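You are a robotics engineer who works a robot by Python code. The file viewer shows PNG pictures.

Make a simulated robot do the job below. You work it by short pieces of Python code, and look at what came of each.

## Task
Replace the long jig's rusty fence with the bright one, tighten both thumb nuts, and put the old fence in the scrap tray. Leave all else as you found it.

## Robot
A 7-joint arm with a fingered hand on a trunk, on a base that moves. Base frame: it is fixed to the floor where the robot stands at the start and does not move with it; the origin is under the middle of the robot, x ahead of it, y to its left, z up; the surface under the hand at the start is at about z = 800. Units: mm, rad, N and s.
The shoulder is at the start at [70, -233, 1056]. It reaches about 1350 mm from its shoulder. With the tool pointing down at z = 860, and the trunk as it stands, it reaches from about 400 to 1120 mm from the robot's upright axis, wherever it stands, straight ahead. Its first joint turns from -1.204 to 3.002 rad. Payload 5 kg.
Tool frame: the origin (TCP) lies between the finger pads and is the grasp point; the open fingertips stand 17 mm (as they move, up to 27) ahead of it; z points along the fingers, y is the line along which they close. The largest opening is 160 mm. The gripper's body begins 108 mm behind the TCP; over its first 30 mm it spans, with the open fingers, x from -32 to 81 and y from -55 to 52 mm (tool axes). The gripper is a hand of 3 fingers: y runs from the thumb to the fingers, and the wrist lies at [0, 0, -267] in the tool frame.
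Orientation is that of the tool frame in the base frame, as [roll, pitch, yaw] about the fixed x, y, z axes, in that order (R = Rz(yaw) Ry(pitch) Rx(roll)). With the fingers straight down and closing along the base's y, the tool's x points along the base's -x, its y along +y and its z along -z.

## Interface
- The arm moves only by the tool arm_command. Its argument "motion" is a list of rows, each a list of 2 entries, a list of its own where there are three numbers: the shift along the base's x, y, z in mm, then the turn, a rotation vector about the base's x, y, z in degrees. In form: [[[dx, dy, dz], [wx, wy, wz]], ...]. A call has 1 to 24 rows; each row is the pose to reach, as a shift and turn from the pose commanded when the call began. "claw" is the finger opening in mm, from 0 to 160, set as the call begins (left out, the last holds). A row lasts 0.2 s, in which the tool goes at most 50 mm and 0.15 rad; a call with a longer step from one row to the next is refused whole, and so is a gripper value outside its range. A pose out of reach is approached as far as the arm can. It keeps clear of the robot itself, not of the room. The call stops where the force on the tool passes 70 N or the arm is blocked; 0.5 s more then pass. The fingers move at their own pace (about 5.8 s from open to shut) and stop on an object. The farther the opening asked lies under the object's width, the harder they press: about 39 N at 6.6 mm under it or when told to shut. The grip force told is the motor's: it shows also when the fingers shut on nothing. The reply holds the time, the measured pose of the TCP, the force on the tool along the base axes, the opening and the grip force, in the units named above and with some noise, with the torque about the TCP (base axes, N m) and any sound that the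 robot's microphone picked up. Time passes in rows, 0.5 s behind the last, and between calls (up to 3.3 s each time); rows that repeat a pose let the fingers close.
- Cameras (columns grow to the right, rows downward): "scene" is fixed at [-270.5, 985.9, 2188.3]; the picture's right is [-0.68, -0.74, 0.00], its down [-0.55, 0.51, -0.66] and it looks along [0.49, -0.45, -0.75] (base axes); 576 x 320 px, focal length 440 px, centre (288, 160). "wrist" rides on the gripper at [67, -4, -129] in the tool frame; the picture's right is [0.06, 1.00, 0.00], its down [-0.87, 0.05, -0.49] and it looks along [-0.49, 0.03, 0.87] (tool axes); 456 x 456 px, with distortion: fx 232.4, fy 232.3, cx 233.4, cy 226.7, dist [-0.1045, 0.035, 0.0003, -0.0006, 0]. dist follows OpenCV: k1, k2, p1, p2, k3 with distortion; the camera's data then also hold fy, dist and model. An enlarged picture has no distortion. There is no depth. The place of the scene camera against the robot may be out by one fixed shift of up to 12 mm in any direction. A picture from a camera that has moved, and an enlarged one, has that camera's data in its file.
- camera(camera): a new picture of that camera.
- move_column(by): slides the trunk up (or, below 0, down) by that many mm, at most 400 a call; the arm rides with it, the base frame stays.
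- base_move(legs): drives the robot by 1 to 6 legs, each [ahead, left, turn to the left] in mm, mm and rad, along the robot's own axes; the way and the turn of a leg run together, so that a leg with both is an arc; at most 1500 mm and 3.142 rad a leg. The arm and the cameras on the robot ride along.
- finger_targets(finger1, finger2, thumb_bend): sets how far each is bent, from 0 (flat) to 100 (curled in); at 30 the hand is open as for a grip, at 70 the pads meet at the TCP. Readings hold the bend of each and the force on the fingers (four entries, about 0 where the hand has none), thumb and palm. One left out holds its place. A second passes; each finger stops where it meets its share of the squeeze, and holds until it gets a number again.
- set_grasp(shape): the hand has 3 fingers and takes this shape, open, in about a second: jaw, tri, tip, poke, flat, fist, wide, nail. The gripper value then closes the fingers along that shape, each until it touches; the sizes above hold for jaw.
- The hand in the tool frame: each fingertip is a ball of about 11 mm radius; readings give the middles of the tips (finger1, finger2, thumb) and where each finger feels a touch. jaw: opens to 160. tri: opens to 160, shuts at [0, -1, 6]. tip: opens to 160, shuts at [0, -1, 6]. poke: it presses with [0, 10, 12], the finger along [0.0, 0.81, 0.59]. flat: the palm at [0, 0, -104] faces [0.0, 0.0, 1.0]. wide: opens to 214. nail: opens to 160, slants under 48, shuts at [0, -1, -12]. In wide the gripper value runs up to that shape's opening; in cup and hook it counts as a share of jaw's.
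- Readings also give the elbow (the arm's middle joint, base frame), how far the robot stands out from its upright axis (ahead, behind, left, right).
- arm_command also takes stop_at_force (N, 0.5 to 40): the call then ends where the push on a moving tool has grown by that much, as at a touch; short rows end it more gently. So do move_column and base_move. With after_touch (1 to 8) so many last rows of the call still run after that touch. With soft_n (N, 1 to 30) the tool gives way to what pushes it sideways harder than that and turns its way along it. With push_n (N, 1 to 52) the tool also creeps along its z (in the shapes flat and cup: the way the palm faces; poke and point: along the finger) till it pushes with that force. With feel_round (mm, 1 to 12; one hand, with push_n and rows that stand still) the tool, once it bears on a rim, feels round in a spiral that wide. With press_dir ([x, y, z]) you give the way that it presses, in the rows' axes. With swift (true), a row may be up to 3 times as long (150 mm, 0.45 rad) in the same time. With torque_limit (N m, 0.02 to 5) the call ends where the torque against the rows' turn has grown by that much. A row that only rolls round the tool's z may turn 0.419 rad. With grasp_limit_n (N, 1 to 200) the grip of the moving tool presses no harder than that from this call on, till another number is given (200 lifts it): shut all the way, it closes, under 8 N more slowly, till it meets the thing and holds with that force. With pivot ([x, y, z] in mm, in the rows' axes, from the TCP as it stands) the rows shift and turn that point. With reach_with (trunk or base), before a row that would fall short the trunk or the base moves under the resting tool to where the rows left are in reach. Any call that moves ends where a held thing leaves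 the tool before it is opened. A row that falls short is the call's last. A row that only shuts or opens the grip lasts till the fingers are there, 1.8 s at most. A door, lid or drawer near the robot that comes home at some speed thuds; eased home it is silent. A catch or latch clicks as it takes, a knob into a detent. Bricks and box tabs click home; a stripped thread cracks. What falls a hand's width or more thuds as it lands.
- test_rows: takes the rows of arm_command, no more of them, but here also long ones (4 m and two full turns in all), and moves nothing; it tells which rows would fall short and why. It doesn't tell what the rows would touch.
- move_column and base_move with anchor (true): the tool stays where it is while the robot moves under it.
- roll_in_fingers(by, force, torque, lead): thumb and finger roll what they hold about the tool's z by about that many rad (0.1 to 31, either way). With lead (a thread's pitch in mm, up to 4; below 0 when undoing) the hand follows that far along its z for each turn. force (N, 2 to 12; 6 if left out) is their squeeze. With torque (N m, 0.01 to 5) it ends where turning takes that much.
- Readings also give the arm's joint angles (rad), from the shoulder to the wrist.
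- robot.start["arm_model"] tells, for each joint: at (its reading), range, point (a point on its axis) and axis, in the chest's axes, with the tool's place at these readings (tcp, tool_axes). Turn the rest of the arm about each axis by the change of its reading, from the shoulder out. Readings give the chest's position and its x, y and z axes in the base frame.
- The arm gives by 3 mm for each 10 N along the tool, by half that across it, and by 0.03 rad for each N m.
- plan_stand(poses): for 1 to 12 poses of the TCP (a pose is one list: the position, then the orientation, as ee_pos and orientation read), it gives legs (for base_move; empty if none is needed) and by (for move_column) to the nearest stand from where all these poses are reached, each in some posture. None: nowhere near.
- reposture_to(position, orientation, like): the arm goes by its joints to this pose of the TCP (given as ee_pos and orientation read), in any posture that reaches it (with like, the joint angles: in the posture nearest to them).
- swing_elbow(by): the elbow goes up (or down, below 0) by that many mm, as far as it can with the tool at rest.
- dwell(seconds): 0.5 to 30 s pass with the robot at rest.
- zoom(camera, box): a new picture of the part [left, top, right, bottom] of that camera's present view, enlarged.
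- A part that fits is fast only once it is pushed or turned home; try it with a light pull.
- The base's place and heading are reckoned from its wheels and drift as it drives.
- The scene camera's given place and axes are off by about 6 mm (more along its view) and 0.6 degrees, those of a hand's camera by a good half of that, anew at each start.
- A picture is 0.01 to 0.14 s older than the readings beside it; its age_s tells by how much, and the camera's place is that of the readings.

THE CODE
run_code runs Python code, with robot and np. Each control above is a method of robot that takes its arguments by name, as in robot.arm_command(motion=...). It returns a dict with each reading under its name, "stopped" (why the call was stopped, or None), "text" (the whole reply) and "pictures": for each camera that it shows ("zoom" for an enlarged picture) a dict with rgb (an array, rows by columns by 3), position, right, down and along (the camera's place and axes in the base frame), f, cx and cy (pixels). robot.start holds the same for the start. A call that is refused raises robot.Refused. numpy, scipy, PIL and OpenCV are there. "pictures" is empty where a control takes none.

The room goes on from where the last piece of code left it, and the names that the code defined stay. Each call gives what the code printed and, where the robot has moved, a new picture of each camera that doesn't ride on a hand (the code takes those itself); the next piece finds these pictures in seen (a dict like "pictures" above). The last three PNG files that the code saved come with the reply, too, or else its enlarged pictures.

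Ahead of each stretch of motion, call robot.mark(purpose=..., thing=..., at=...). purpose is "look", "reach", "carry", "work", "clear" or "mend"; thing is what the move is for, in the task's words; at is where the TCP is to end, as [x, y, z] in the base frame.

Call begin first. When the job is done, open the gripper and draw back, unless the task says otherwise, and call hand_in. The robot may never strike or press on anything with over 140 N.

Request:
begin()

```text
The code runs in /workdir/runs/start0.
clock: 0.0
ee_pos: [797.7, -330.3, 974.2]
orientation: [3.141, 0.0, 3.14]
force: [-0.3, -0.6, -0.3]
ft_torque: [0.0, -0.05, 0.03]
finger_gap: 159.8
gripper_force: 0.1
shape: jaw
bend: [30.0, 30.0, 30.0]
finger forces: [0.0, 0.1, 0.0, 0.1, 0.1, 0.0]
fingertips: [[15.0, 90.1, 7.5], [-13.8, 90.0, 7.0], [0.2, -92.3, 4.7]]
joint angles: [2.3, 0.672, -2.157, 1.62, -1.463, 0.539, 0.812]
elbow: [425.7, -559.4, 1347.1]
trunk travel left (down, up): [-446.0, 494.0]
robot x, y, heading: [-3.0, 1.4, 0.002]
stands out: [861.0, 280.0, 280.0, 665.0]
chest position: [4.2, -4.4, 1055.5]
chest axes: [[1.0, 0.0, -0.0044], [0.0, 1.0, 0.0042], [0.0044, -0.0042, 1.0]]
at 0 s; pictures: scene
```

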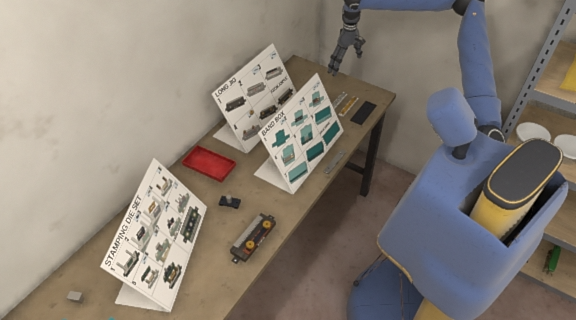

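```python
from PIL import Image
import cv2
print({k:v for k,v in robot.start.items() if k not in('pictures','text')})
def save(p,name,scale=1):
    im=Image.fromarray(np.asarray(p['rgb']).astype(np.uint8))
    if scale!=1: im=im.resize((int(im.width*scale),int(im.height*scale)),Image.LANCZOS)
    im.save(name)
r=robot.camera(camera='scene'); S=r['pictures']['scene']; save(S,'scene.png',2.5)
print({k:v for k,v in S.items() if k!='rgb'})
r=robot.zoom(camera='scene',box=[200,35,310,145]); p=r['pictures']['zoom']; print(p['rgb'].shape); save(p,'z1.png',2)
r=robot.zoom(camera='scene',box=[210,190,300,270]); p=r['pictures']['zoom']; save(p,'z2.png',2)
```

```text
{'stopped': None, 'clock': 0.0, 'ee_pos': [797.7, -330.3, 974.2], 'orientation': [3.141, 0.0, 3.14], 'force': [-0.3, -0.6, -0.3], 'ft_torque': [0.0, -0.05, 0.03], 'finger_gap': 159.8, 'gripper_force': 0.1, 'shape': 'jaw', 'bend': [30.0, 30.0, 30.0], 'finger forces': [0.0, 0.1, 0.0, 0.1, 0.1, 0.0], 'fingertips': [[15.0, 90.1, 7.5], [-13.8, 90.0, 7.0], [0.2, -92.3, 4.7]], 'joint angles': [2.3, 0.672, -2.157, 1.62, -1.463, 0.539, 0.812], 'elbow': [425.7, -559.4, 1347.1], 'trunk travel left (down, up)': [-446.0, 494.0], 'robot x, y, heading': [-3.0, 1.4, 0.002], 'stands out': [861.0, 280.0, 280.0, 665.0], 'chest position': [4.2, -4.4, 1055.5], 'chest axes': [[1.0, 0.0, -0.0044], [0.0, 1.0, 0.0042], [0.0044, -0.0042, 1.0]], 'arm_model': {'at': [2.29999, 0.67213, -2.1567, 1.62054, -1.46276, 0.53913, 0.81088], 'range': [[-1.15192, 2.96706], [-0.40143, 2.56563], [-2.56563, 2.56563], [0.03491, 2.51327], [-1.46608, 1.46608], [-2.00713, 2.00713], [-3.00197, 3.00197]], 'point': [[65.3, -140.8, 1.4], [65.3, -228.8, 1.8], [163.3, -333.3, 90.5], [420.2, -552.7, 295.0], [751.4, -285.6, 275.6], [787.1, -319.6, 195.3], [787.5, -320.0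, 140.3]], 'axis': [[0.0, -1.0, 0.0042], [0.6696, -0.0031, -0.7427], [0.5812, -0.6204, 0.5266], [-0.3022, 0.4363, 0.8476], [0.618, -0.5873, 0.5227], [0.689, 0.7248, -0.0002], [0.0077, -0.0076, -0.9999]], 'slides': [False, False, False, False, False, False, False], 'tcp': [789.1, -321.6, -71.4], 'tool_axes': [[-1.0, 0.0002, -0.0077], [0.0002, 1.0, -0.0076], [0.0077, -0.0076, -0.9999]]}}
{'position': array([-270.5,  985.9, 2188.3]), 'right': array([-0.6778, -0.7352,  0.    ]), 'down': array([-0.5501,  0.5072, -0.6635]), 'along': array([ 0.4878, -0.4497, -0.7482]), 'f': 439.6, 'cx': 288.0, 'cy': 160.0, 'age_s': 0.081}
(320, 576, 3)
at 0 s; pictures: scene.png, z1.png, z2.png
```

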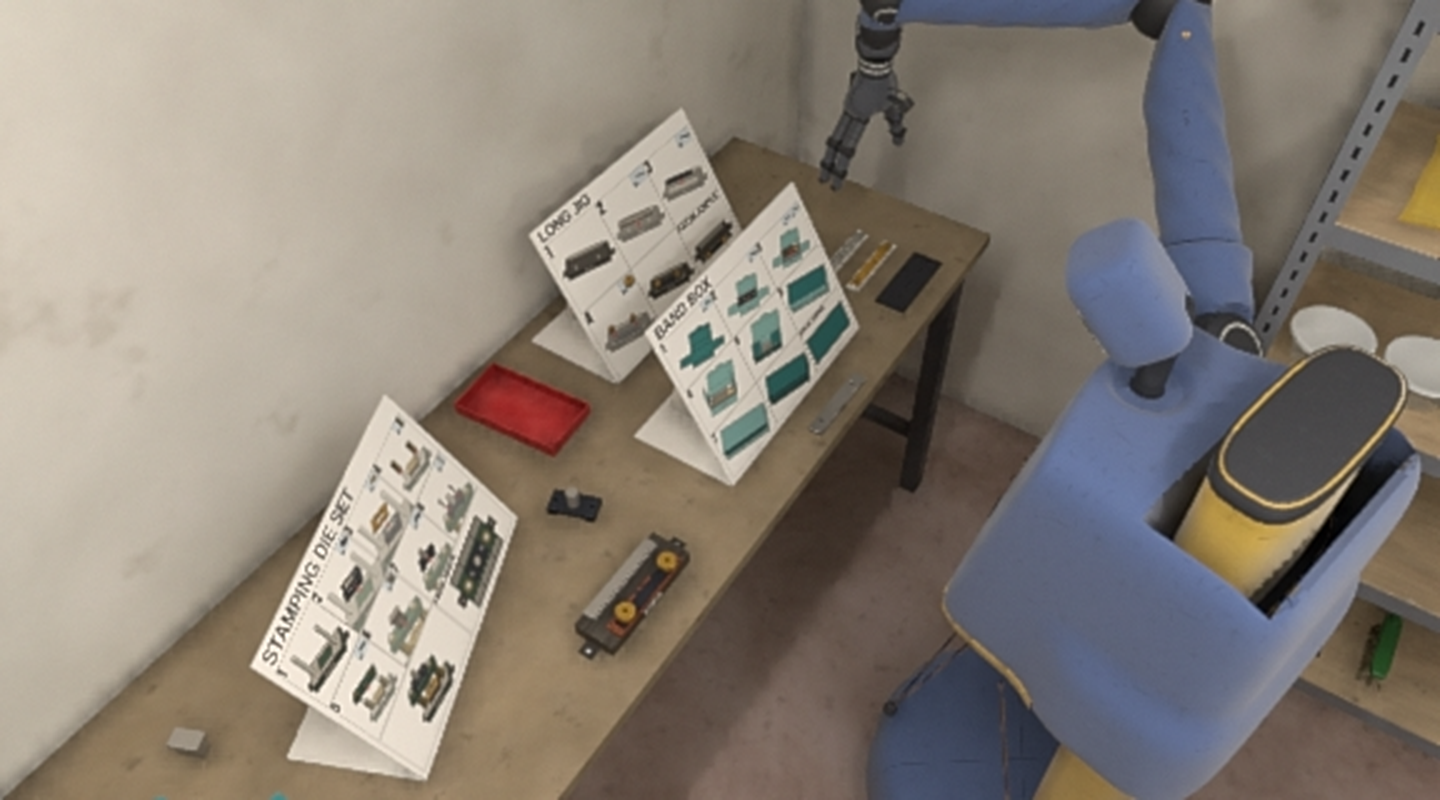

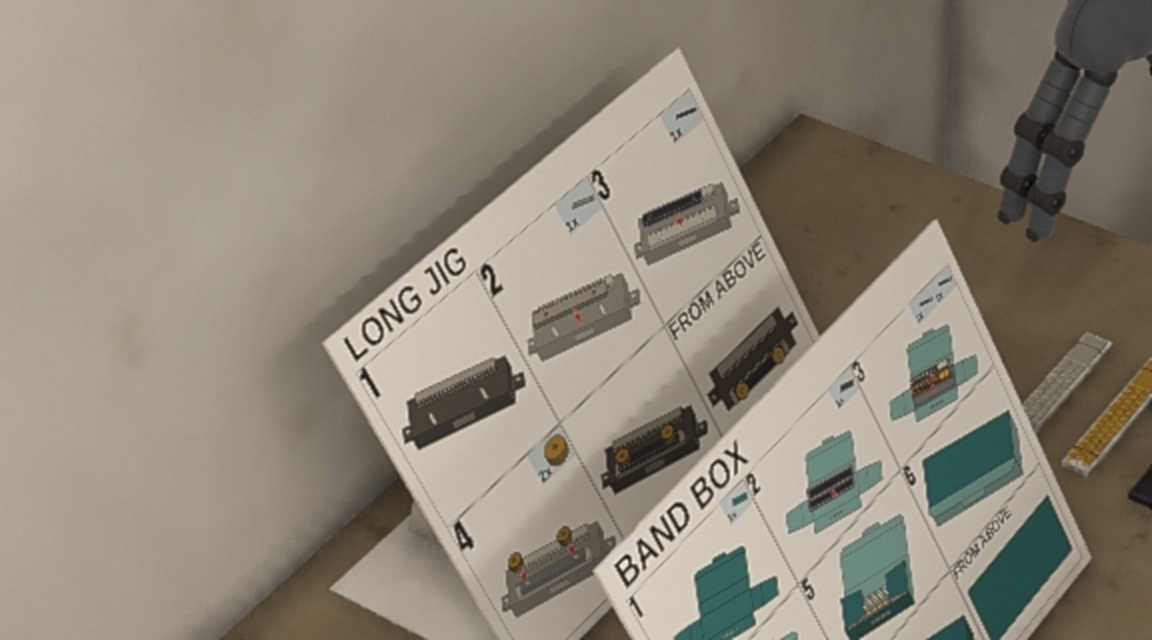

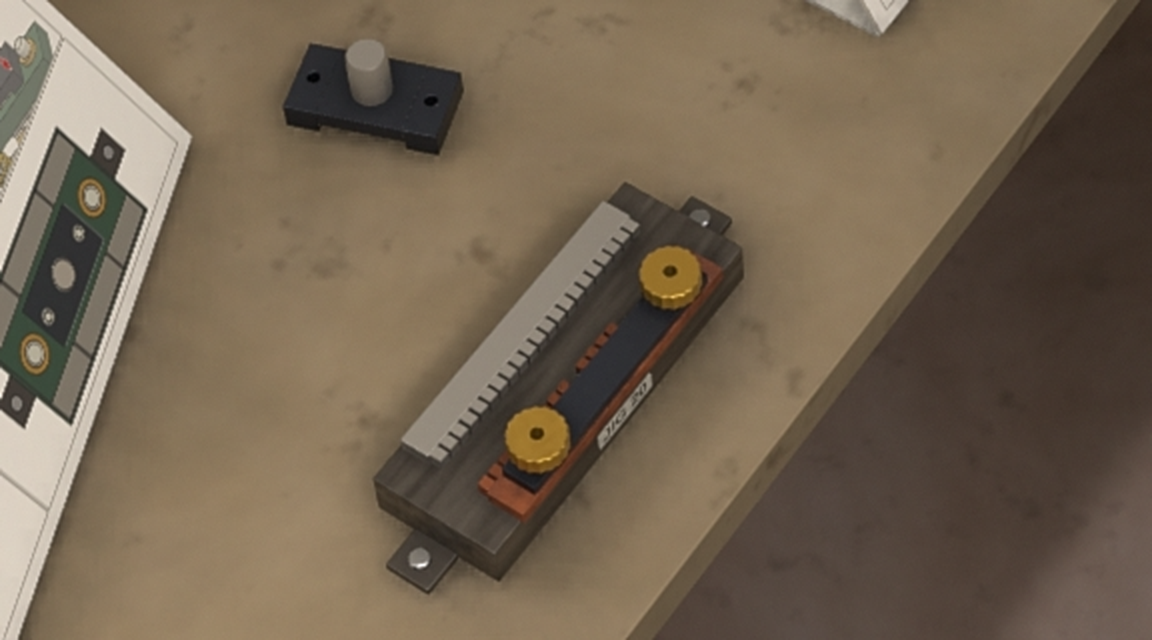

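```python
def zs(box,name,scale=2,cam='scene'):
    r=robot.zoom(camera=cam,box=box); p=r['pictures']['zoom']; save(p,name,scale); return p
Z1=zs([218,70,278,120],'z1.png')
Z2=zs([235,80,305,145],'z2.png')
Z3=zs([310,140,360,180],'z3.png')
print({k:v for k,v in Z3.items() if k!='rgb'})
```

```text
{'position': array([-270.5,  985.9, 2188.3]), 'right': array([-0.6778, -0.7352,  0.    ]), 'down': array([-0.5501,  0.5072, -0.6635]), 'along': array([ 0.4878, -0.4497, -0.7482]), 'f': 3516.8, 'cx': -88.0, 'cy': 160.0, 'age_s': 0.081}
at 0 s; pictures: z1.png, z2.png, z3.png
```

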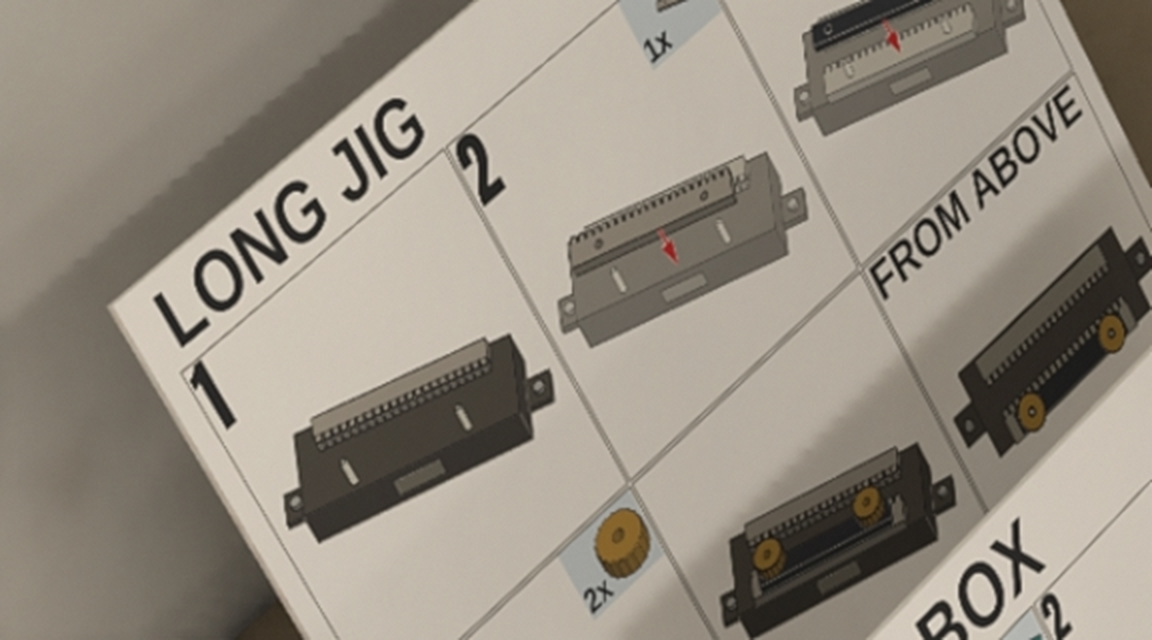

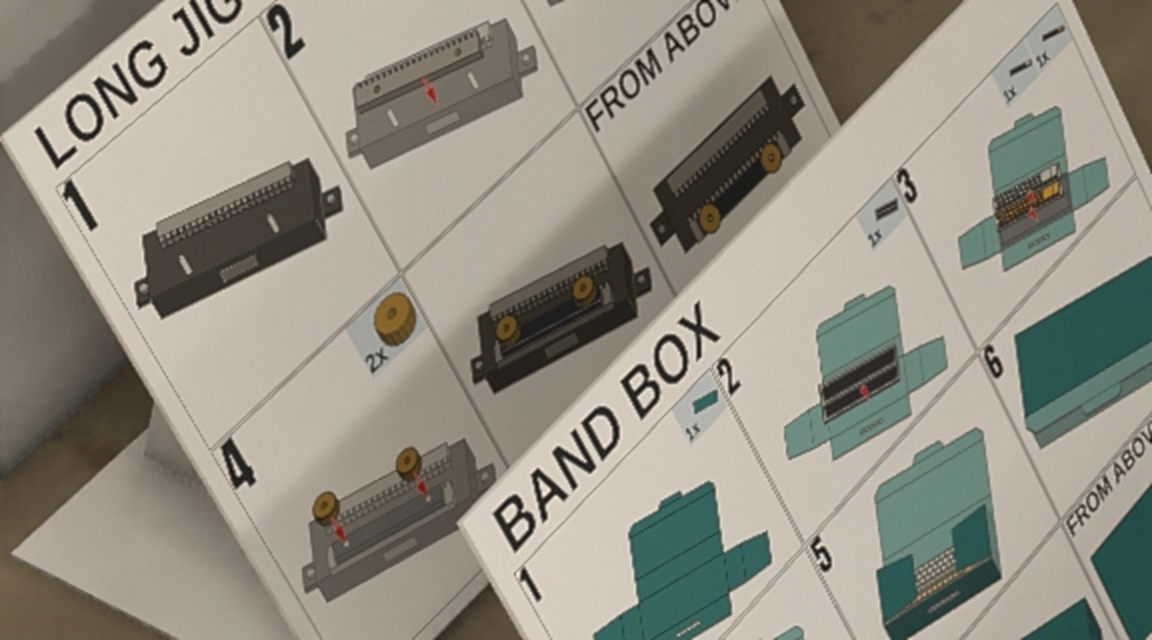

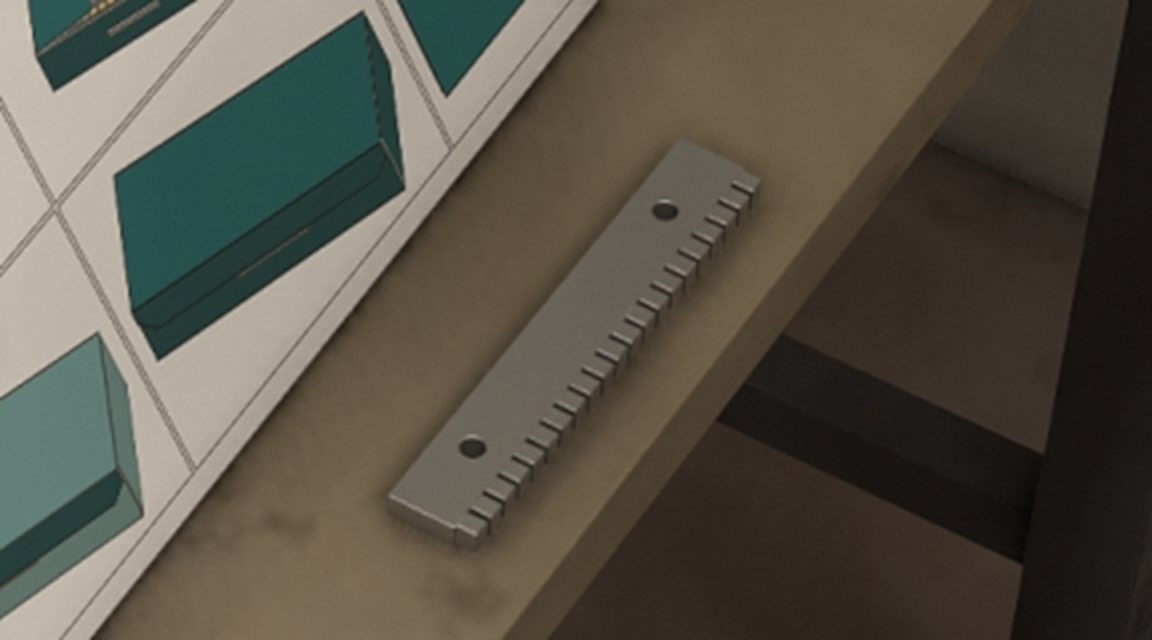

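```python
Z4=zs([232,232,268,266],'z1.png')
Z5=zs([246,210,282,244],'z2.png')
Z6=zs([245,48,295,98],'z3.png')
```

```text
at 0 s; pictures: z1.png, z2.png, z3.png
```

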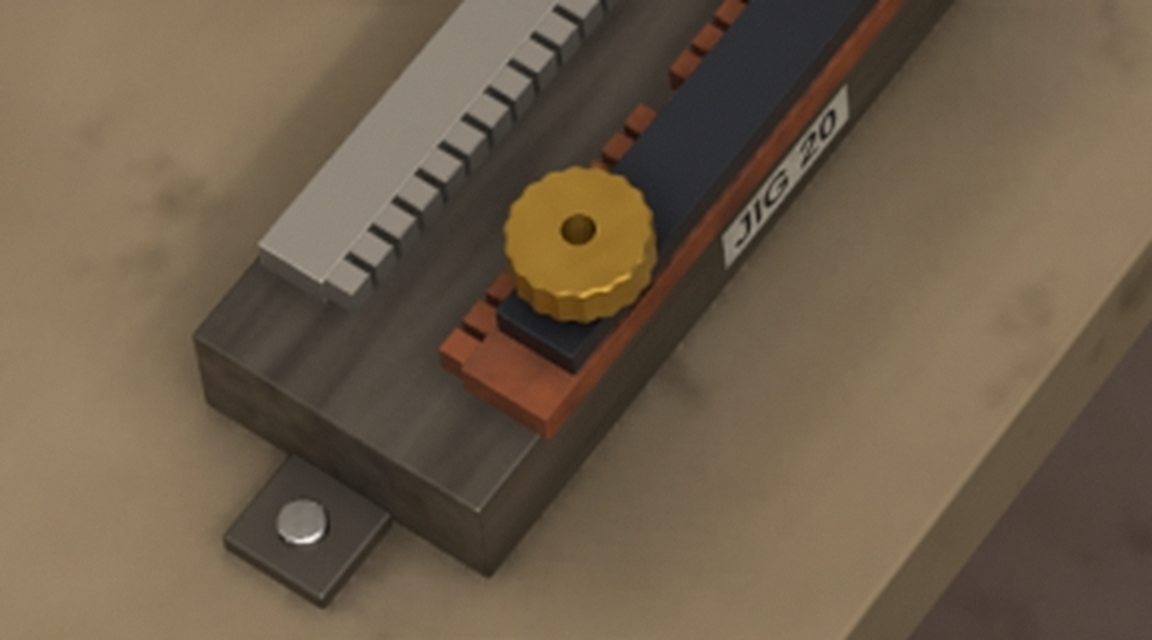

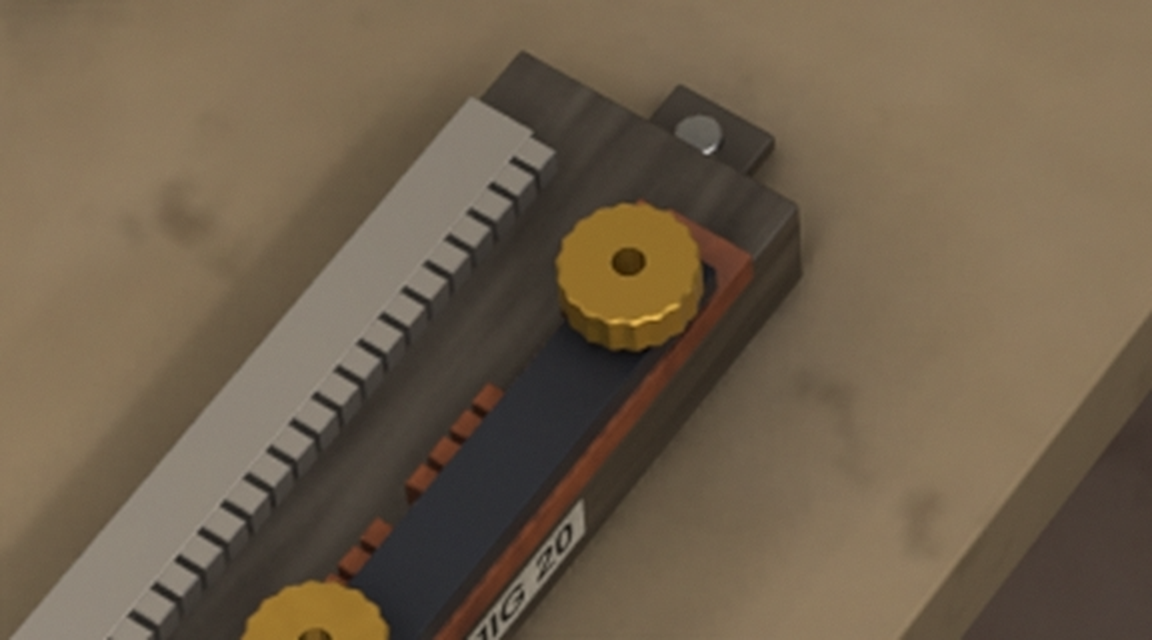

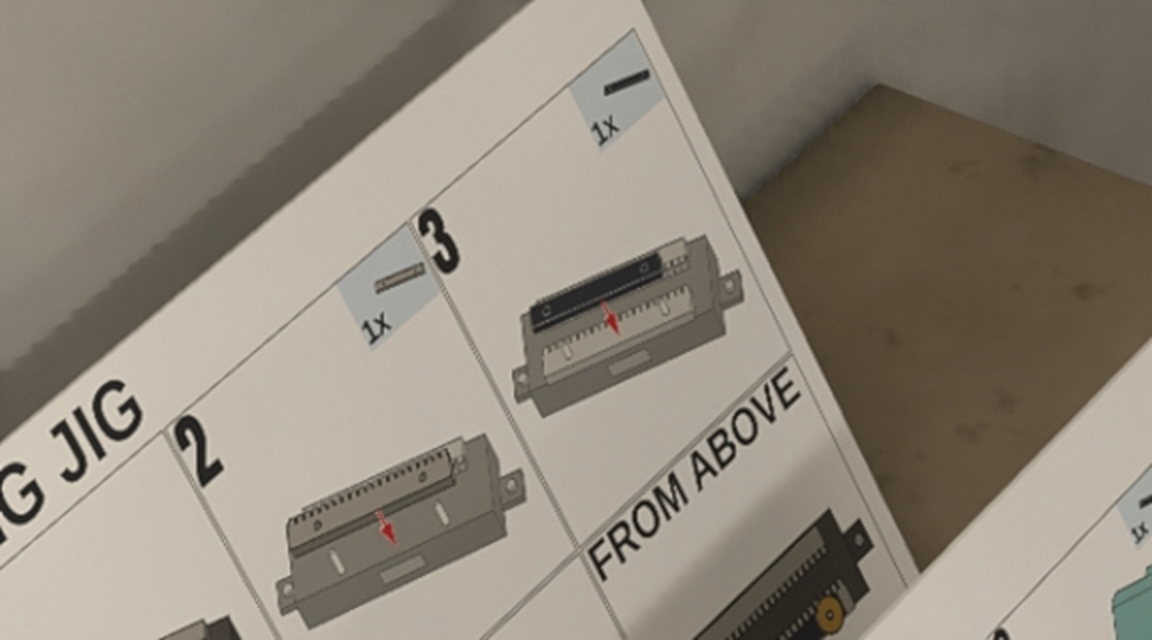

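```python
r=robot.camera(camera='wrist'); W0=r['pictures']['wrist']; save(W0,'w.png',2)
print({k:v for k,v in W0.items() if k!='rgb'})
Z7=zs([170,135,260,195],'z4.png')
Z8=zs([0,220,180,320],'z5.png')
```

```text
{'position': array([ 730.8, -334.7, 1104.5]), 'right': array([-6.200e-02,  9.981e-01,  9.000e-04]), 'down': array([0.869 , 0.0535, 0.492 ]), 'along': array([ 0.4909,  0.0313, -0.8707]), 'f': 232.4, 'cx': 233.4, 'cy': 226.7, 'fy': 232.3, 'dist': array([-0.1045,  0.035 ,  0.0003, -0.0006,  0.    ]), 'model': 'radial', 'age_s': 0.063}
at 0 s; pictures: w.png, z4.png, z5.png
```

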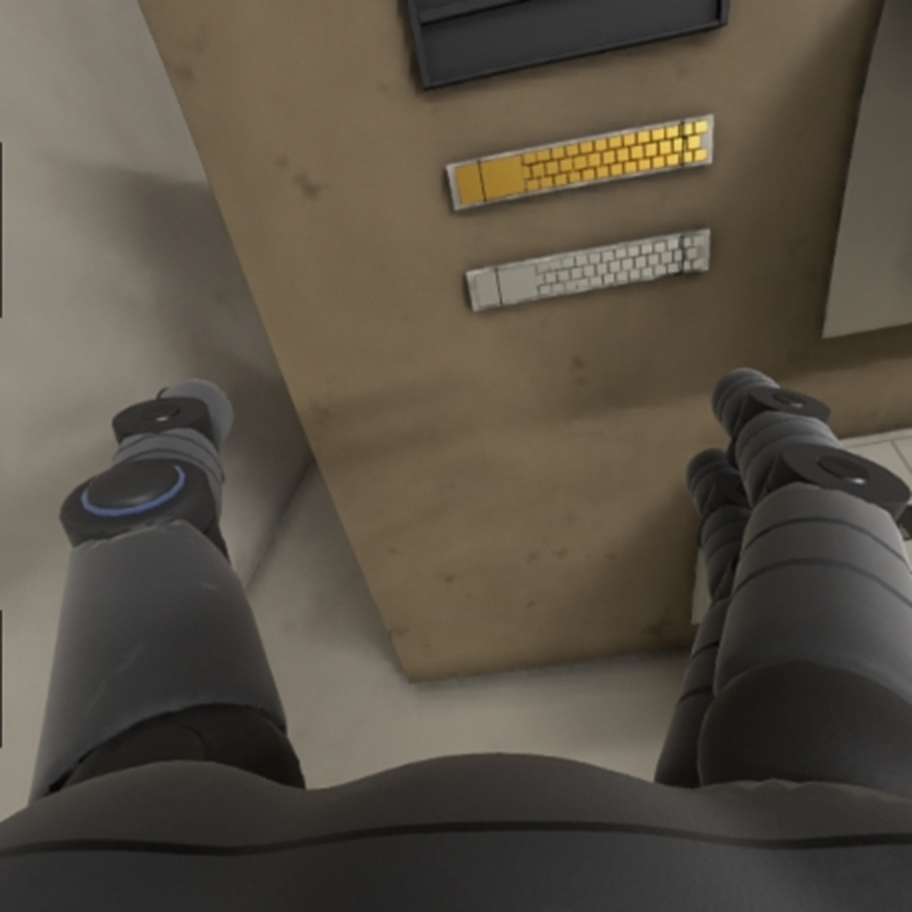

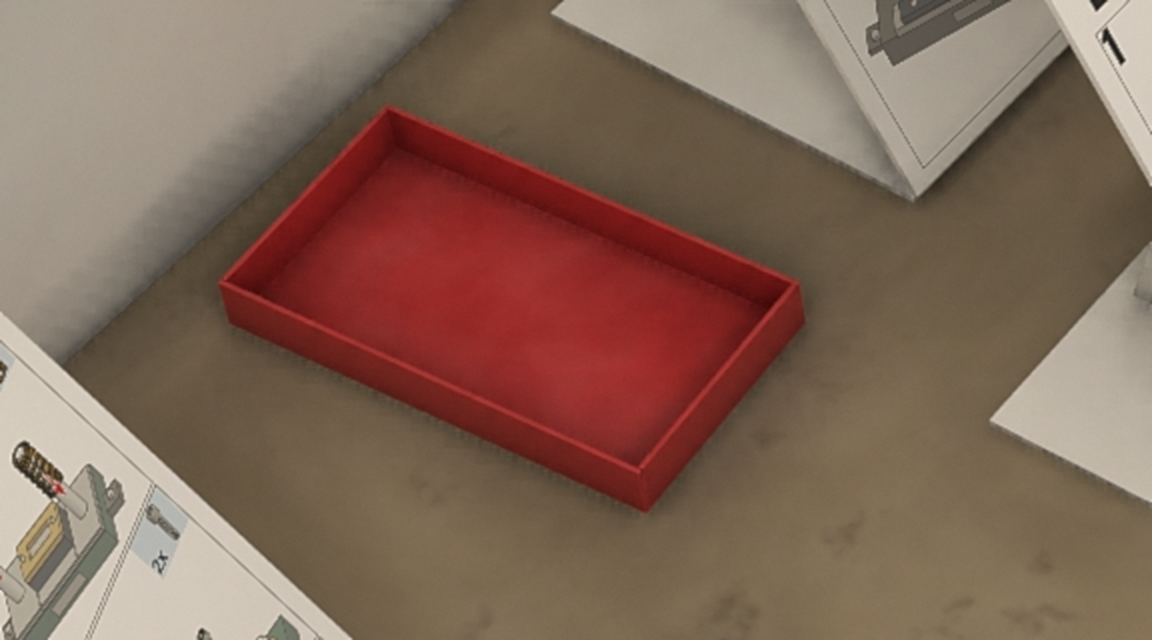

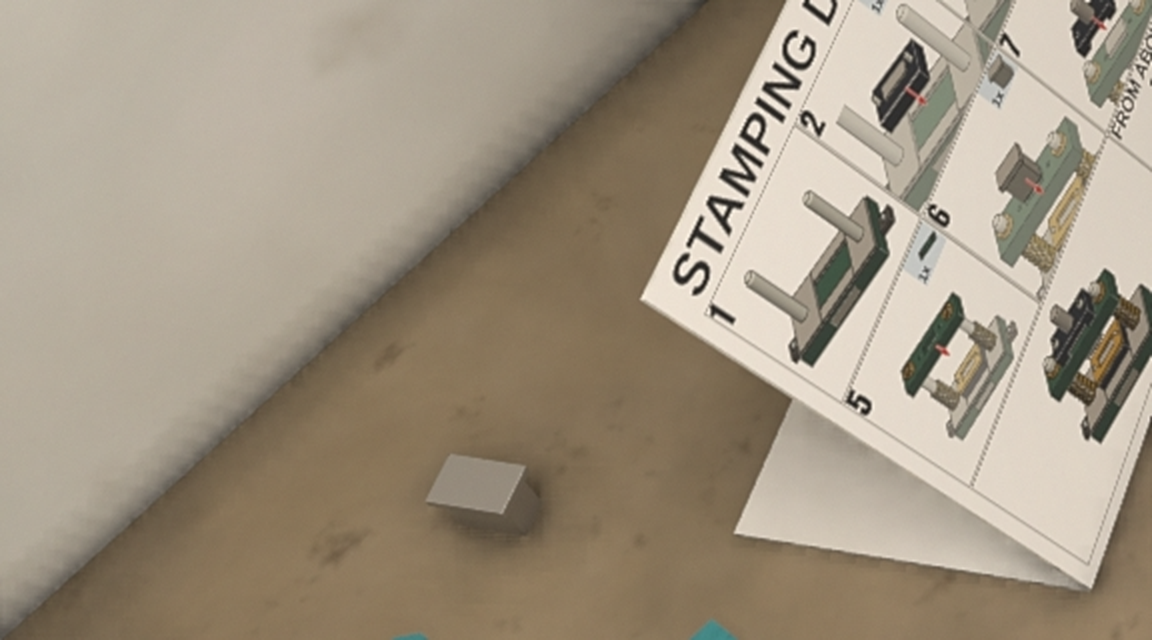

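```python
np.set_printoptions(precision=1,suppress=True,linewidth=150)
def ray(p,u,v):
    x=(u-p['cx'])/p['f']; y=(v-p['cy'])/p.get('fy',p['f'])
    if p.get('dist') is not None:
        K=np.array([[p['f'],0,p['cx']],[0,p['fy'],p['cy']],[0,0,1]])
        x,y=cv2.undistortPointsIter(np.array([[[u,v]]],float),K,np.array(p['dist']),None,None,(3,50,1e-9))[0,0]
    d=np.array(p['along'])+x*np.array(p['right'])+y*np.array(p['down'])
    return np.array(p['position'],float),d/np.linalg.norm(d)
def hit(p,u,v,z,s=1):
    o,d=ray(p,u/s,v/s); return o+d*(z-o[2])/d[2]
def proj(p,X):
    d=np.array(X,float)-p['position']; zc=d@p['along']; x=d@p['right']/zc; y=d@p['down']/zc
    if p.get('dist') is not None:
        k1,k2,p1,p2,k3=p['dist']; r2=x*x+y*y; f=1+k1*r2+k2*r2*r2
        x,y=x*f+2*p1*x*y+p2*(r2+2*x*x), y*f+p1*(r2+2*y*y)+2*p2*x*y
    return np.array([p['cx']+p['f']*x,p['cy']+p.get('fy',p['f'])*y])
def height(p,top,bot,z,s=1):
    B=hit(p,*bot,z,s); o,d=ray(p,top[0]/s,top[1]/s)
    t=((B-o)[:2]@d[:2])/(d[:2]@d[:2]); return B,o+t*d
print('jig corner near',height(Z4,(481,510),(489,576),800,2))
print('jig corner far',height(Z4,(194,337),(207,402),800,2))
print('jig corner r',height(Z5,(798,207),(802,274),800,2))
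print('fence corner',height(Z4,(546,416),(549,438),830,2))
print('bar corner',height(Z4,(572,356),(575,374),840,2))
print('nut', height(Z4,(580,294),(582,322),846,2))
for z in (855,860,865):
  print('nut L',hit(Z4,578,229,z,2),'nut R',hit(Z5,628,261,z,2), np.linalg.norm(hit(Z4,504,235,z,2)-hit(Z4,656,235,z,2)),np.linalg.norm(hit(Z4,560,229,z,2)-hit(Z4,595,229,z,2)))
print('new fence holes',hit(Z3,472,446,808,2),hit(Z3,665,210,808,2))
for q in [(389,494),(455,529),(684,139),(745,168),(761,181),(476,537)]: print(hit(Z3,*q,808,2))
print(height(Z3,(389,494),(390,514),800,2))
print('tray',[hit(Z7,*q,830,2) for q in [(220,285),(388,107),(799,283),(641,470)]],height(Z7,(641,470),(646,512),800,2))
print('edge',hit(S,560,798,800,2.5),hit(S,990,235,800,2.5),hit(S,735,138,800,2.5),hit(S,10,795,800,2.5))
print('band card bottom',hit(S,732,486,800,2.5),hit(S,860,328,800,2.5),hit(S,635,437,800,2.5))
print('die card bottom',hit(S,427,780,800,2.5),hit(S,518,517,800,2.5),hit(S,288,757,800,2.5))
print('jig card bottom',hit(S,617,383,800,2.5),hit(S,532,341,800,2.5))
print('punch holder',hit(S,574,505,815,2.5))
for z in (950,1000,1050):
  print(z,'band top',hit(S,646,331,z,2.5),hit(S,793,182,z,2.5),'die top',hit(S,250,666,z,2.5),hit(S,386,395,z,2.5),'jig top',hit(S,528,236,z,2.5),hit(S,681,107,z,2.5))
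```

```text
jig corner near (array([383.1, 586.1, 800. ]), array([382.9, 585.8, 824.7]))
jig corner far (array([447.5, 602.3, 800. ]), array([447.5, 602.4, 824.1]))
jig corner r (array([428.1, 402.8, 800. ]), array([428.3, 403.1, 823.8]))
fence corner (array([383.4, 568.9, 830. ]), array([383.4, 568.9, 838. ]))
bar corner (array([385.5, 560.1, 840. ]), array([385.6, 560.2, 846.5]))
nut (array([390.1, 554.2, 846. ]), array([389.9, 554. , 855.9]))
nut L [401.2 545.3 855. ] nut R [425.1 448.4 855. ] 27.966632854070575 6.443224998751381
nut L [398.6 546.9 860. ] nut R [422.5 450.4 860. ] 27.861755358930445 6.419062300938495
nut L [396.1 548.6 865. ] nut R [419.9 452.4 865. ] 27.756877863790066 6.394899603125769
new fence holes [484.   62.8 808. ] [506.5 -34.7 808. ]
[487.2  90.1 808. ]
[467.6  86.1 808. ]
[520.7 -57.4 808. ]
[502.4 -61.6 808. ]
[496.3 -61.2 808. ]
[462.1  84.1 808. ]
(array([486.7,  89.6, 800. ]), array([487.3,  90. , 807.9]))
tray [array([904.8, 497.8, 830. ]), array([939.2, 395.5, 830. ]), array([754.2, 332.9, 830. ]), array([720.9, 433.8, 830. ])] (array([725.1, 432.6, 800. ]), array([724.6, 431.7, 824.9]))
edge [273.4 762.6 800. ] [ 594.  -526.3  800. ] [1164.1 -380.3  800. ] [ 753.8 1278.   800. ]
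band card bottom [488.4 260.6 800. ] [ 591.4 -150.   800. ] [669.5 308.9 800. ]
die card bottom [408.7 874.7 800. ] [668.5 544.1 800. ] [558.6 991.7 800. ]
jig card bottom [782.7 254.7 800. ] [963.3 301.7 800. ]
punch holder [618.3 472.2 815. ]
950 band top [724.9 228.7 950. ] [ 837.9 -217.4  950. ] die top [607.7 968.8 950. ] [886.6 606.1 950. ] jig top [1042.4  228.7  950. ] [1156.8 -225.4  950. ]
1000 band top [ 684.8  259.3 1000. ] [ 793.1 -168.8 1000. ] die top [ 572.3  969.5 1000. ] [ 839.8  621.4 1000. ] jig top [ 989.4  259.3 1000. ] [1099.2 -176.5 1000. ]
1050 band top [ 644.6  289.8 1050. ] [ 748.4 -120.2 1050. ] die top [ 536.8  970.2 1050. ] [ 793.1  636.7 1050. ] jig top [ 936.4  289.9 1050. ] [1041.6 -127.5 1050. ]
at 0 s; pictures: none, as the robot has not moved
```

```python
from scipy.spatial.transform import Rotation as Rot
def ori(yawdeg): return [np.pi,0,np.radians((yawdeg+180)%360-180)]
poses={'nutL':[405,543,860]+ori(284),'nutR':[429,446,860]+ori(284),'mid':[417,495,835]+ori(284),'midhi':[417,495,950]+ori(284),
'tray':[830,415,815]+ori(198),'tray2':[830,415,815]+ori(18),'new':[495,14,805]+ori(103),'new2':[495,14,805]+ori(283),'midb':[417,495,835]+ori(104)}
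for k,v in poses.items():
    r=robot.plan_stand(poses=[v]); print(k,r['text'])
print(robot.plan_stand(poses=[poses[k] for k in ('nutL','nutR','mid','midhi','tray','new')]))
zs([40,170,160,290],'z1.png',cam='wrist'); zs([330,170,450,290],'z2.png',cam='wrist'); zs([310,15,380,85],'z3.png')
```

```text
nutL legs: [[0.0, 0.0, 0.262]]
by: 0.0
nutR legs: [[0.0, 75.0, 0.0]]
by: 0.0
mid legs: [[0.0, 0.0, 0.262]]
by: 0.0
midhi legs: [[0.0, 0.0, 0.262]]
by: 0.0
tray legs: [[75.0, 150.0, 0.0]]
by: 0.0
tray2 legs: [[75.0, 150.0, 0.0]]
by: 0.0
new legs: []
by: 0.0
new2 legs: []
by: 0.0
midb legs: [[0.0, 0.0, 0.524]]
by: 0.0
{'stopped': None, 'text': 'legs: [[0.0, 225.0, 0.0]]\nby: 0.0', 'legs': [[0.0, 225.0, 0.0]], 'by': 0.0, 'pictures': {}}
at 0 s; pictures: scene, z1.png, z2.png, z3.png
```

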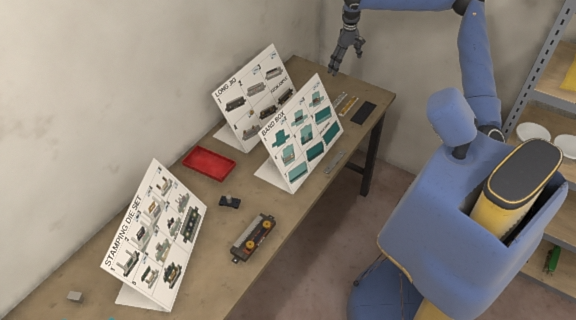

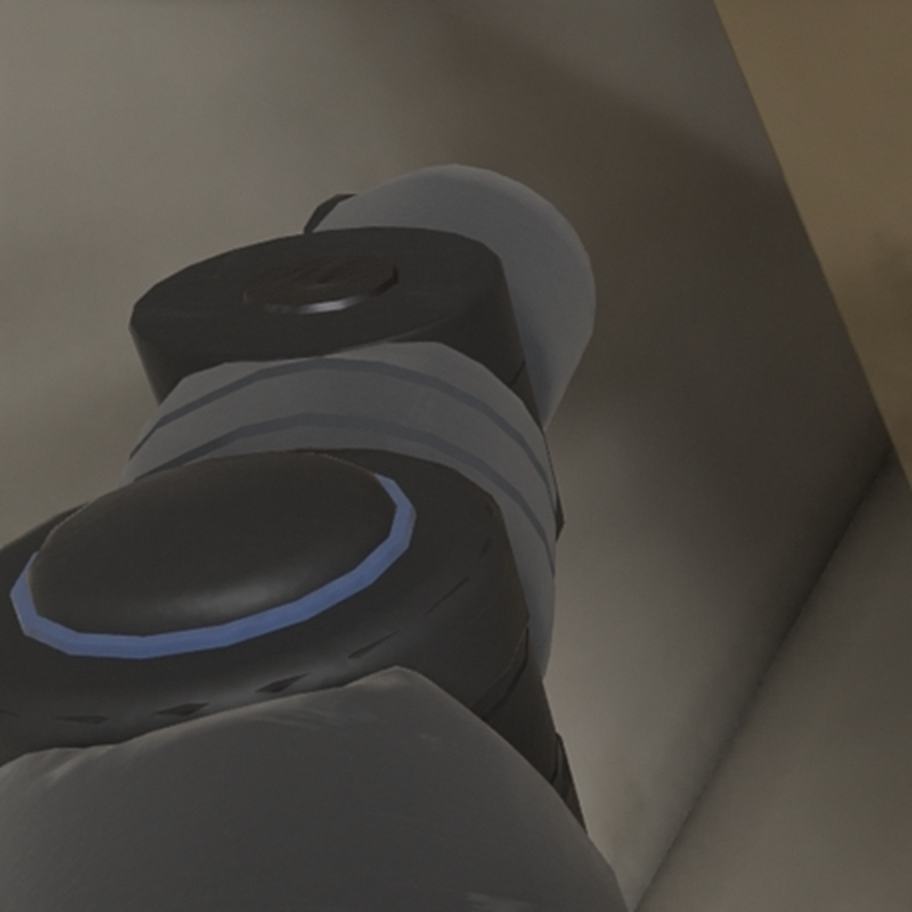

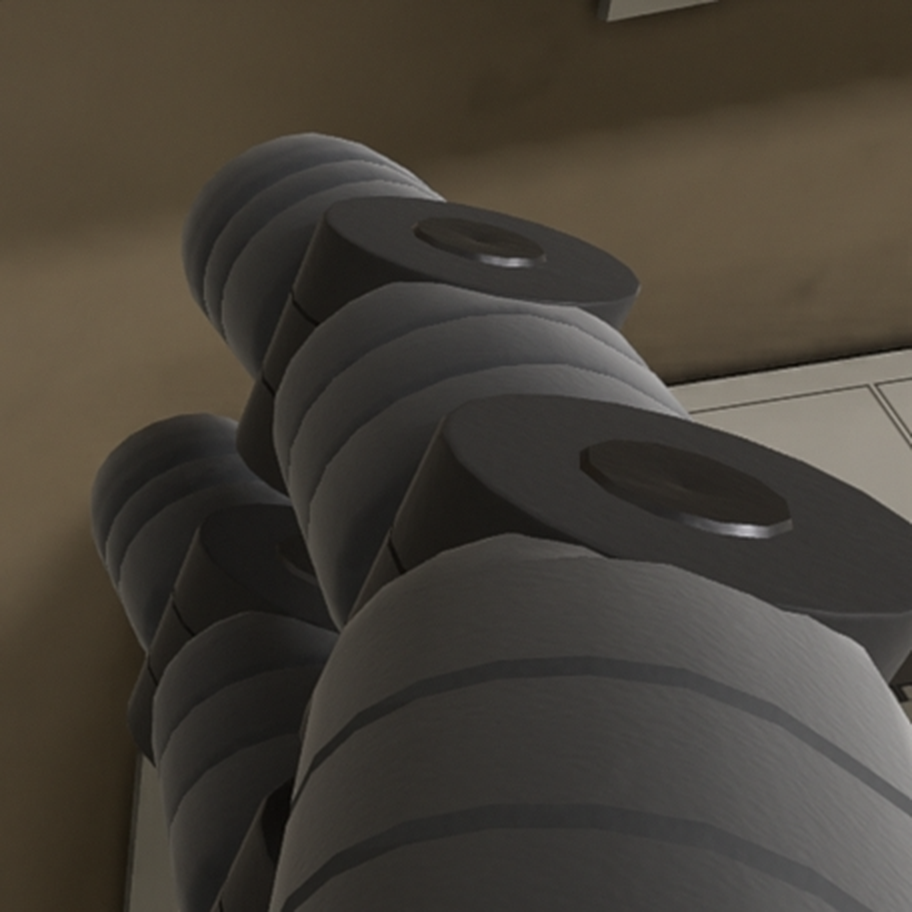

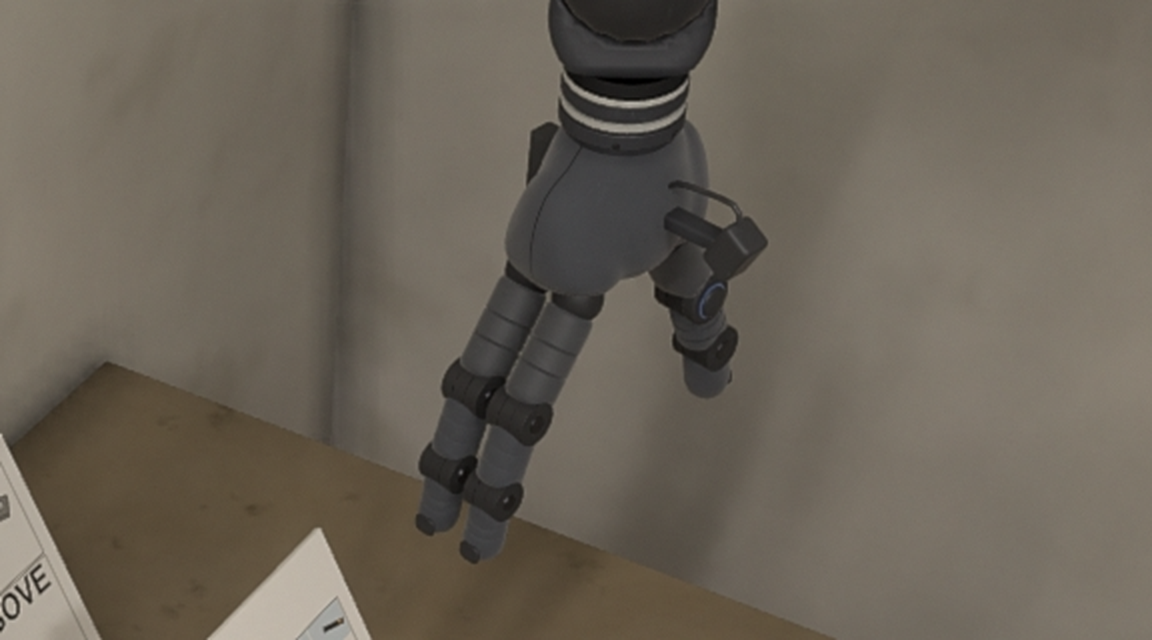

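```python
from scipy.optimize import least_squares
AM=robot.start['arm_model']; q0=np.array(AM['at']); RG=np.array(AM['range'])
def fk(q):
    R=np.eye(3); t=np.zeros(3); pts=[]
    for i in range(7):
        a=np.array(AM['axis'][i]); a=a/np.linalg.norm(a); p=np.array(AM['point'][i])
        pts.append(R@p+t)
        Ri=Rot.from_rotvec(a*(q[i]-q0[i])).as_matrix()
        t=R@(p-Ri@p)+t; R=R@Ri
    return R@np.array(AM['tcp'])+t, R@np.array(AM['tool_axes']).T, pts
def Rof(o): return Rot.from_euler('xyz',o).as_matrix()
def ik(P,R,qi,w=0.02):
    def f(q):
        p,r,_=fk(q); return np.r_[(p-P)/100,Rot.from_matrix(r@R.T).as_rotvec()*3,w*(q-qi)]
    s=least_squares(f,np.clip(qi,RG[:,0]+1e-3,RG[:,1]-1e-3),bounds=(RG[:,0],RG[:,1])); return s.x,np.linalg.norm(s.fun[:6])
A=np.radians(14); nv=np.array([np.cos(A),np.sin(A),0]); tv=np.array([-np.sin(A),np.cos(A),0]); zv=np.array([0,0,1.])
np.set_printoptions(precision=2)
for (bn,bt,dz) in [(-40,400,0),(-40,400,100),(-40,500,100),(-40,450,200)]:
    B=bn*nv+bt*tv+np.array([4,-4,1055.5+dz]); Rb=Rot.from_euler('z',A).as_matrix(); q=q0.copy(); print(bn,bt,dz)
    for k in ('midhi','nutL','nutR','mid','tray','new','mid'):
        v=poses[k]; q,e=ik(Rb.T@(np.array(v[:3])-B),Rb.T@Rof(v[3:]),q); print('  ',k,q,round(e,3),'elbow',fk(q)[2][3].round())
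```

```text
-40 400 0
   midhi [ 2.31  0.44 -1.88  2.16 -1.2   0.57  0.15] 0.0 elbow [ 458. -432.  350.]
   nutL [ 2.18  0.33 -1.91  2.15 -1.14  0.41  0.25] 0.0 elbow [ 516. -375.  306.]
   nutR [ 2.22  0.51 -1.97  2.24 -1.16  0.4   0.13] 0.0 elbow [ 478. -470.  299.]
   mid [ 2.16  0.41 -1.96  2.21 -1.13  0.36  0.2 ] 0.0 elbow [ 511. -419.  289.]
   tray [ 1.95  0.37 -2.12  1.22 -1.32  0.48  0.74] 0.0 elbow [ 568. -402.  187.]
   new [ 2.61  1.29 -2.54  2.22 -1.47  0.23  2.4 ] 0.001 elbow [ 181. -761.  142.]
   mid [ 1.69  0.41 -2.57  1.21 -1.47  2.01  3.  ] 6.695 elbow [ 589. -431.   35.]
-40 400 100
   midhi [ 2.18  0.42 -1.94  2.21 -1.15  0.39  0.2 ] 0.0 elbow [ 505. -422.  295.]
   nutL [ 2.05  0.3  -1.98  2.16 -1.1   0.24  0.26] 0.0 elbow [ 558. -358.  241.]
   nutR [ 2.08  0.48 -2.05  2.26 -1.11  0.21  0.15] 0.0 elbow [ 522. -457.  239.]
   mid [ 2.02  0.38 -2.03  2.21 -1.09  0.18  0.21] 0.0 elbow [ 552. -403.  224.]
   tray [ 1.83  0.39 -2.09  1.22 -1.25  0.37  0.76] 0.0 elbow [ 584. -411.  124.]
   new [ 2.07  1.38 -2.12  2.2  -1.47  0.04  2.39] 0.0 elbow [ 196. -774.   53.]
   mid [ 0.19  0.2  -0.58  2.38  0.74 -2.01  3.  ] 1.871 elbow [ 201. -323. -536.]
-40 500 100
   midhi [ 2.22  0.6  -2.01  2.28 -1.18  0.37  0.06] 0.0 elbow [ 459. -516.  284.]
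   nutL [ 2.07  0.48 -2.04  2.25 -1.12  0.21  0.15] 0.0 elbow [ 523. -458.  236.]
   nutR [ 2.11  0.67 -2.11  2.3  -1.15  0.19 -0.01] 0.0 elbow [ 468. -553.  225.]
   mid [ 2.05  0.57 -2.09  2.28 -1.12  0.15  0.07] 0.0 elbow [ 508. -503.  215.]
   tray [ 1.84  0.5  -2.12  1.21 -1.26  0.37  0.64] 0.0 elbow [ 561. -468.  122.]
   new [ 2.49  1.46 -2.57  2.06 -1.47  0.05  2.14] 0.023 elbow [ 140. -784.   52.]
   mid [ 2.24  2.57 -2.57  2.51 -0.48 -0.51  3.  ] 5.815 elbow [-274. -553. -309.]
-40 450 200
   midhi [ 2.05  0.48 -2.04  2.25 -1.12  0.19  0.15] 0.0 elbow [ 528. -456.  229.]
   nutL [ 1.91  0.35 -2.08  2.18 -1.07  0.05  0.19] 0.0 elbow [ 578. -392.  166.]
   nutR [ 1.94  0.54 -2.15  2.25 -1.07  0.02  0.05] 0.0 elbow [ 535. -491.  167.]
   mid [ 1.89  0.44 -2.13  2.21 -1.06 -0.    0.11] 0.0 elbow [ 567. -437.  149.]
   tray [ 1.7   0.44 -2.08  1.18 -1.19  0.28  0.69] 0.0 elbow [ 585. -439.   56.]
   new [ 1.8   1.43 -2.05  2.09 -1.33 -0.09  2.22] 0.0 elbow [ 177. -780.   13.]
   mid [ 0.11  0.24 -0.53  2.32  0.71 -2.01  3.  ] 1.322 elbow [ 158. -348. -541.]
at 0 s; pictures: none, as the robot has not moved
```

```python
def hitplane(p,u,v,nrm,d0,s=1):
    o,d=ray(p,u/s,v/s); return o+d*(d0-o@nrm)/(d@nrm)
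b=hitplane(S,646,331,tv,134.7,2.5); j=hitplane(S,528,236,tv,57.8,2.5); print(b,j,b@nv,j@nv)
def show(r):
    print({k:r.get(k) for k in ('stopped','clock','ee_pos','orientation','force','ft_torque','finger_gap','gripper_force','finger forces','fingertips','joint angles')})
assert max(b[2],j[2])<1090
robot.mark(purpose='reach',thing='thumb nut',at=[429,446,850])
r=robot.move_column(by=180); show(r)
r=robot.base_move(legs=[[-81,333,0.243]]); print(r['text'])
```

```text
[ 634.97  297.14 1061.93] [ 932.57  292.09 1053.6 ] 687.9938334093879 975.5354603658716
{'stopped': None, 'clock': 2.6, 'ee_pos': [797.8, -329.1, 1154.9], 'orientation': [3.139, 0.0, 3.14], 'force': [-0.7, 0.5, 1.0], 'ft_torque': [-0.06, -0.01, -0.01], 'finger_gap': 159.8, 'gripper_force': 0.0, 'finger forces': [0.1, 0.0, 0.1, 0.1, 0.1, 0.0], 'fingertips': [[15.0, 90.1, 7.5], [-13.8, 90.0, 7.0], [0.2, -92.3, 4.7]], 'joint angles': [2.3, 0.672, -2.157, 1.623, -1.461, 0.541, 0.813]}
clock: 5.0
ee_pos: [727.6, 202.5, 1152.9]
orientation: [3.137, -0.002, -2.895]
force: [-0.6, 0.4, 0.1]
ft_torque: [0.04, -0.02, -0.04]
finger_gap: 159.9
gripper_force: 0.0
shape: jaw
bend: [30.0, 30.0, 30.0]
finger forces: [0.1, 0.1, 0.0, 0.0, 0.0, 0.1]
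fingertips: [[15.1, 90.0, 6.7], [-14.8, 89.5, 6.2], [0.2, -92.3, 4.7]]
joint angles: [2.3, 0.674, -2.159, 1.62, -1.463, 0.541, 0.81]
elbow: [426.1, -110.0, 1526.4]
trunk travel left (down, up): [-626.0, 314.0]
robot x, y, heading: [-120.6, 333.9, 0.249]
stands out: [862.0, 280.0, 280.0, 668.0]
chest position: [-120.1, 325.4, 1233.6]
chest axes: [[0.9692, 0.246, -0.0045], [-0.246, 0.9692, 0.0054], [0.0057, -0.0041, 1.0]]
at 5 s; pictures: scene
```

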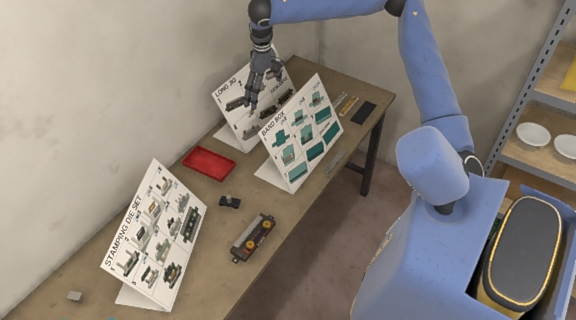

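```python
from scipy.special import comb
def B2W(n,t,z): return n*nv+t*tv+z*zv
def W2B(P): P=np.array(P); return np.array([P@nv,P@tv,P[2]])
last=r
def Rdown(yaw): return Rof(ori(yaw))
def cmd(rows,**kw):
    global last
    last=robot.arm_command(motion=[[list(map(float,a)),list(map(float,b))] for a,b in rows],**kw); return last
def path_rows(ctrl,R1=None,N=None,vmax=40,wmax=0.125,rot_span=(0,1),P0=None,R0=None):
    P0=np.array(last['ee_pos']) if P0 is None else P0; R0=Rof(last['orientation']) if R0 is None else R0
    C=np.array([P0]+[np.array(c,float) for c in ctrl]); k=len(C)-1
    s=np.linspace(0,1,400); cur=sum(comb(k,i)*(s**i*(1-s)**(k-i))[:,None]*C[i] for i in range(k+1))
    L=np.r_[0,np.cumsum(np.linalg.norm(np.diff(cur,axis=0),axis=1))]+s*1e-6
    w=np.zeros(3) if R1 is None else Rot.from_matrix(R1@R0.T).as_rotvec()
    def ease(u,a=0.25):
        u=np.clip(u,0,1); v=1/(1-a)
        return np.where(u<a,v*u*u/(2*a),np.where(u>1-a,1-v*(1-u)**2/(2*a),v*(u-a/2)))
    for n in ([N] if N else range(2,25)):
        u=np.arange(0,n+1)/n; e=ease(u); er=ease((u-rot_span[0])/(rot_span[1]-rot_span[0]),0.12)
        pts=np.array([np.interp(e*L[-1],L,cur[:,j]) for j in range(3)]).T
        if np.max(np.linalg.norm(np.diff(pts,axis=0),axis=1))<=vmax and np.max(np.diff(er))*np.linalg.norm(w)<=wmax: break
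    return [(pts[i]-P0,np.degrees(w*er[i])) for i in range(1,n+1)]
def test(rows): print(robot.test_rows(motion=[[list(map(float,a)),list(map(float,b))] for a,b in rows])['text'])
rows=path_rows([B2W(600,300,1160),B2W(524,329,1120),B2W(524,329,915)],Rdown(284),rot_span=(0,0.9)); print(len(rows)); test(rows)
```

```text
19
every row is in reach
fingertips at the last pose, as now bent (base frame): [[344.0, 413.0, 911.0], [337.0, 442.0, 911.0], [517.0, 471.0, 913.0]]
at 5 s; pictures: scene
```

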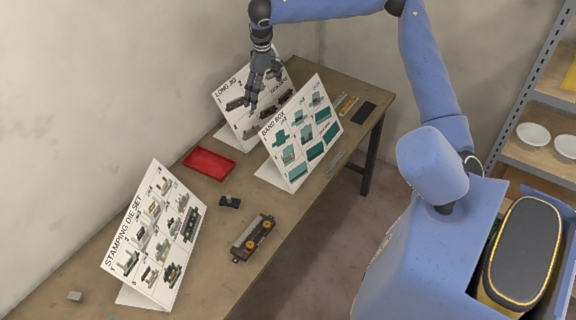

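```python
robot.mark(purpose='reach',thing='right thumb nut',at=list(B2W(524,329,915)))
last=robot.set_grasp(shape='tip'); show(last)
cmd(rows,claw=50); show(last)
r=robot.camera(camera='wrist'); print(r.keys()); W1=r['pictures']['wrist']; save(W1,'w.png',2)
zs([215,150,305,250],'z1.png')
```

```text
{'stopped': None, 'clock': 5.8, 'ee_pos': [727.6, 203.9, 1153.5], 'orientation': [3.138, -0.002, -2.895], 'force': [0.1, -0.8, -0.1], 'ft_torque': [0.01, 0.0, -0.02], 'finger_gap': 159.9, 'gripper_force': 0.0, 'finger forces': [0.1, 0.0, 0.1, 0.0, 0.1, 0.1], 'fingertips': [[15.1, 90.0, 6.7], [-14.8, 89.5, 6.2], [0.2, -92.3, 4.7]], 'joint angles': [2.3, 0.672, -2.157, 1.621, -1.463, 0.541, 0.812]}
{'stopped': None, 'clock': 10.6, 'ee_pos': [427.5, 449.4, 918.9], 'orientation': [-3.135, 0.002, -1.325], 'force': [0.2, -0.4, -0.7], 'ft_torque': [0.03, -0.02, -0.01], 'finger_gap': 49.2, 'gripper_force': 0.1, 'finger forces': [0.0, 0.0, 0.1, 0.0, 0.1, 0.1], 'fingertips': [[14.9, 35.3, 7.5], [-14.3, 34.8, 7.6], [0.4, -36.8, 4.8]], 'joint angles': [2.11, 0.337, -2.107, 2.224, -1.005, 0.199, 0.239]}
dict_keys(['stopped', 'text', 'taken', 'pictures'])
at 11 s; pictures: scene, w.png, z1.png
```

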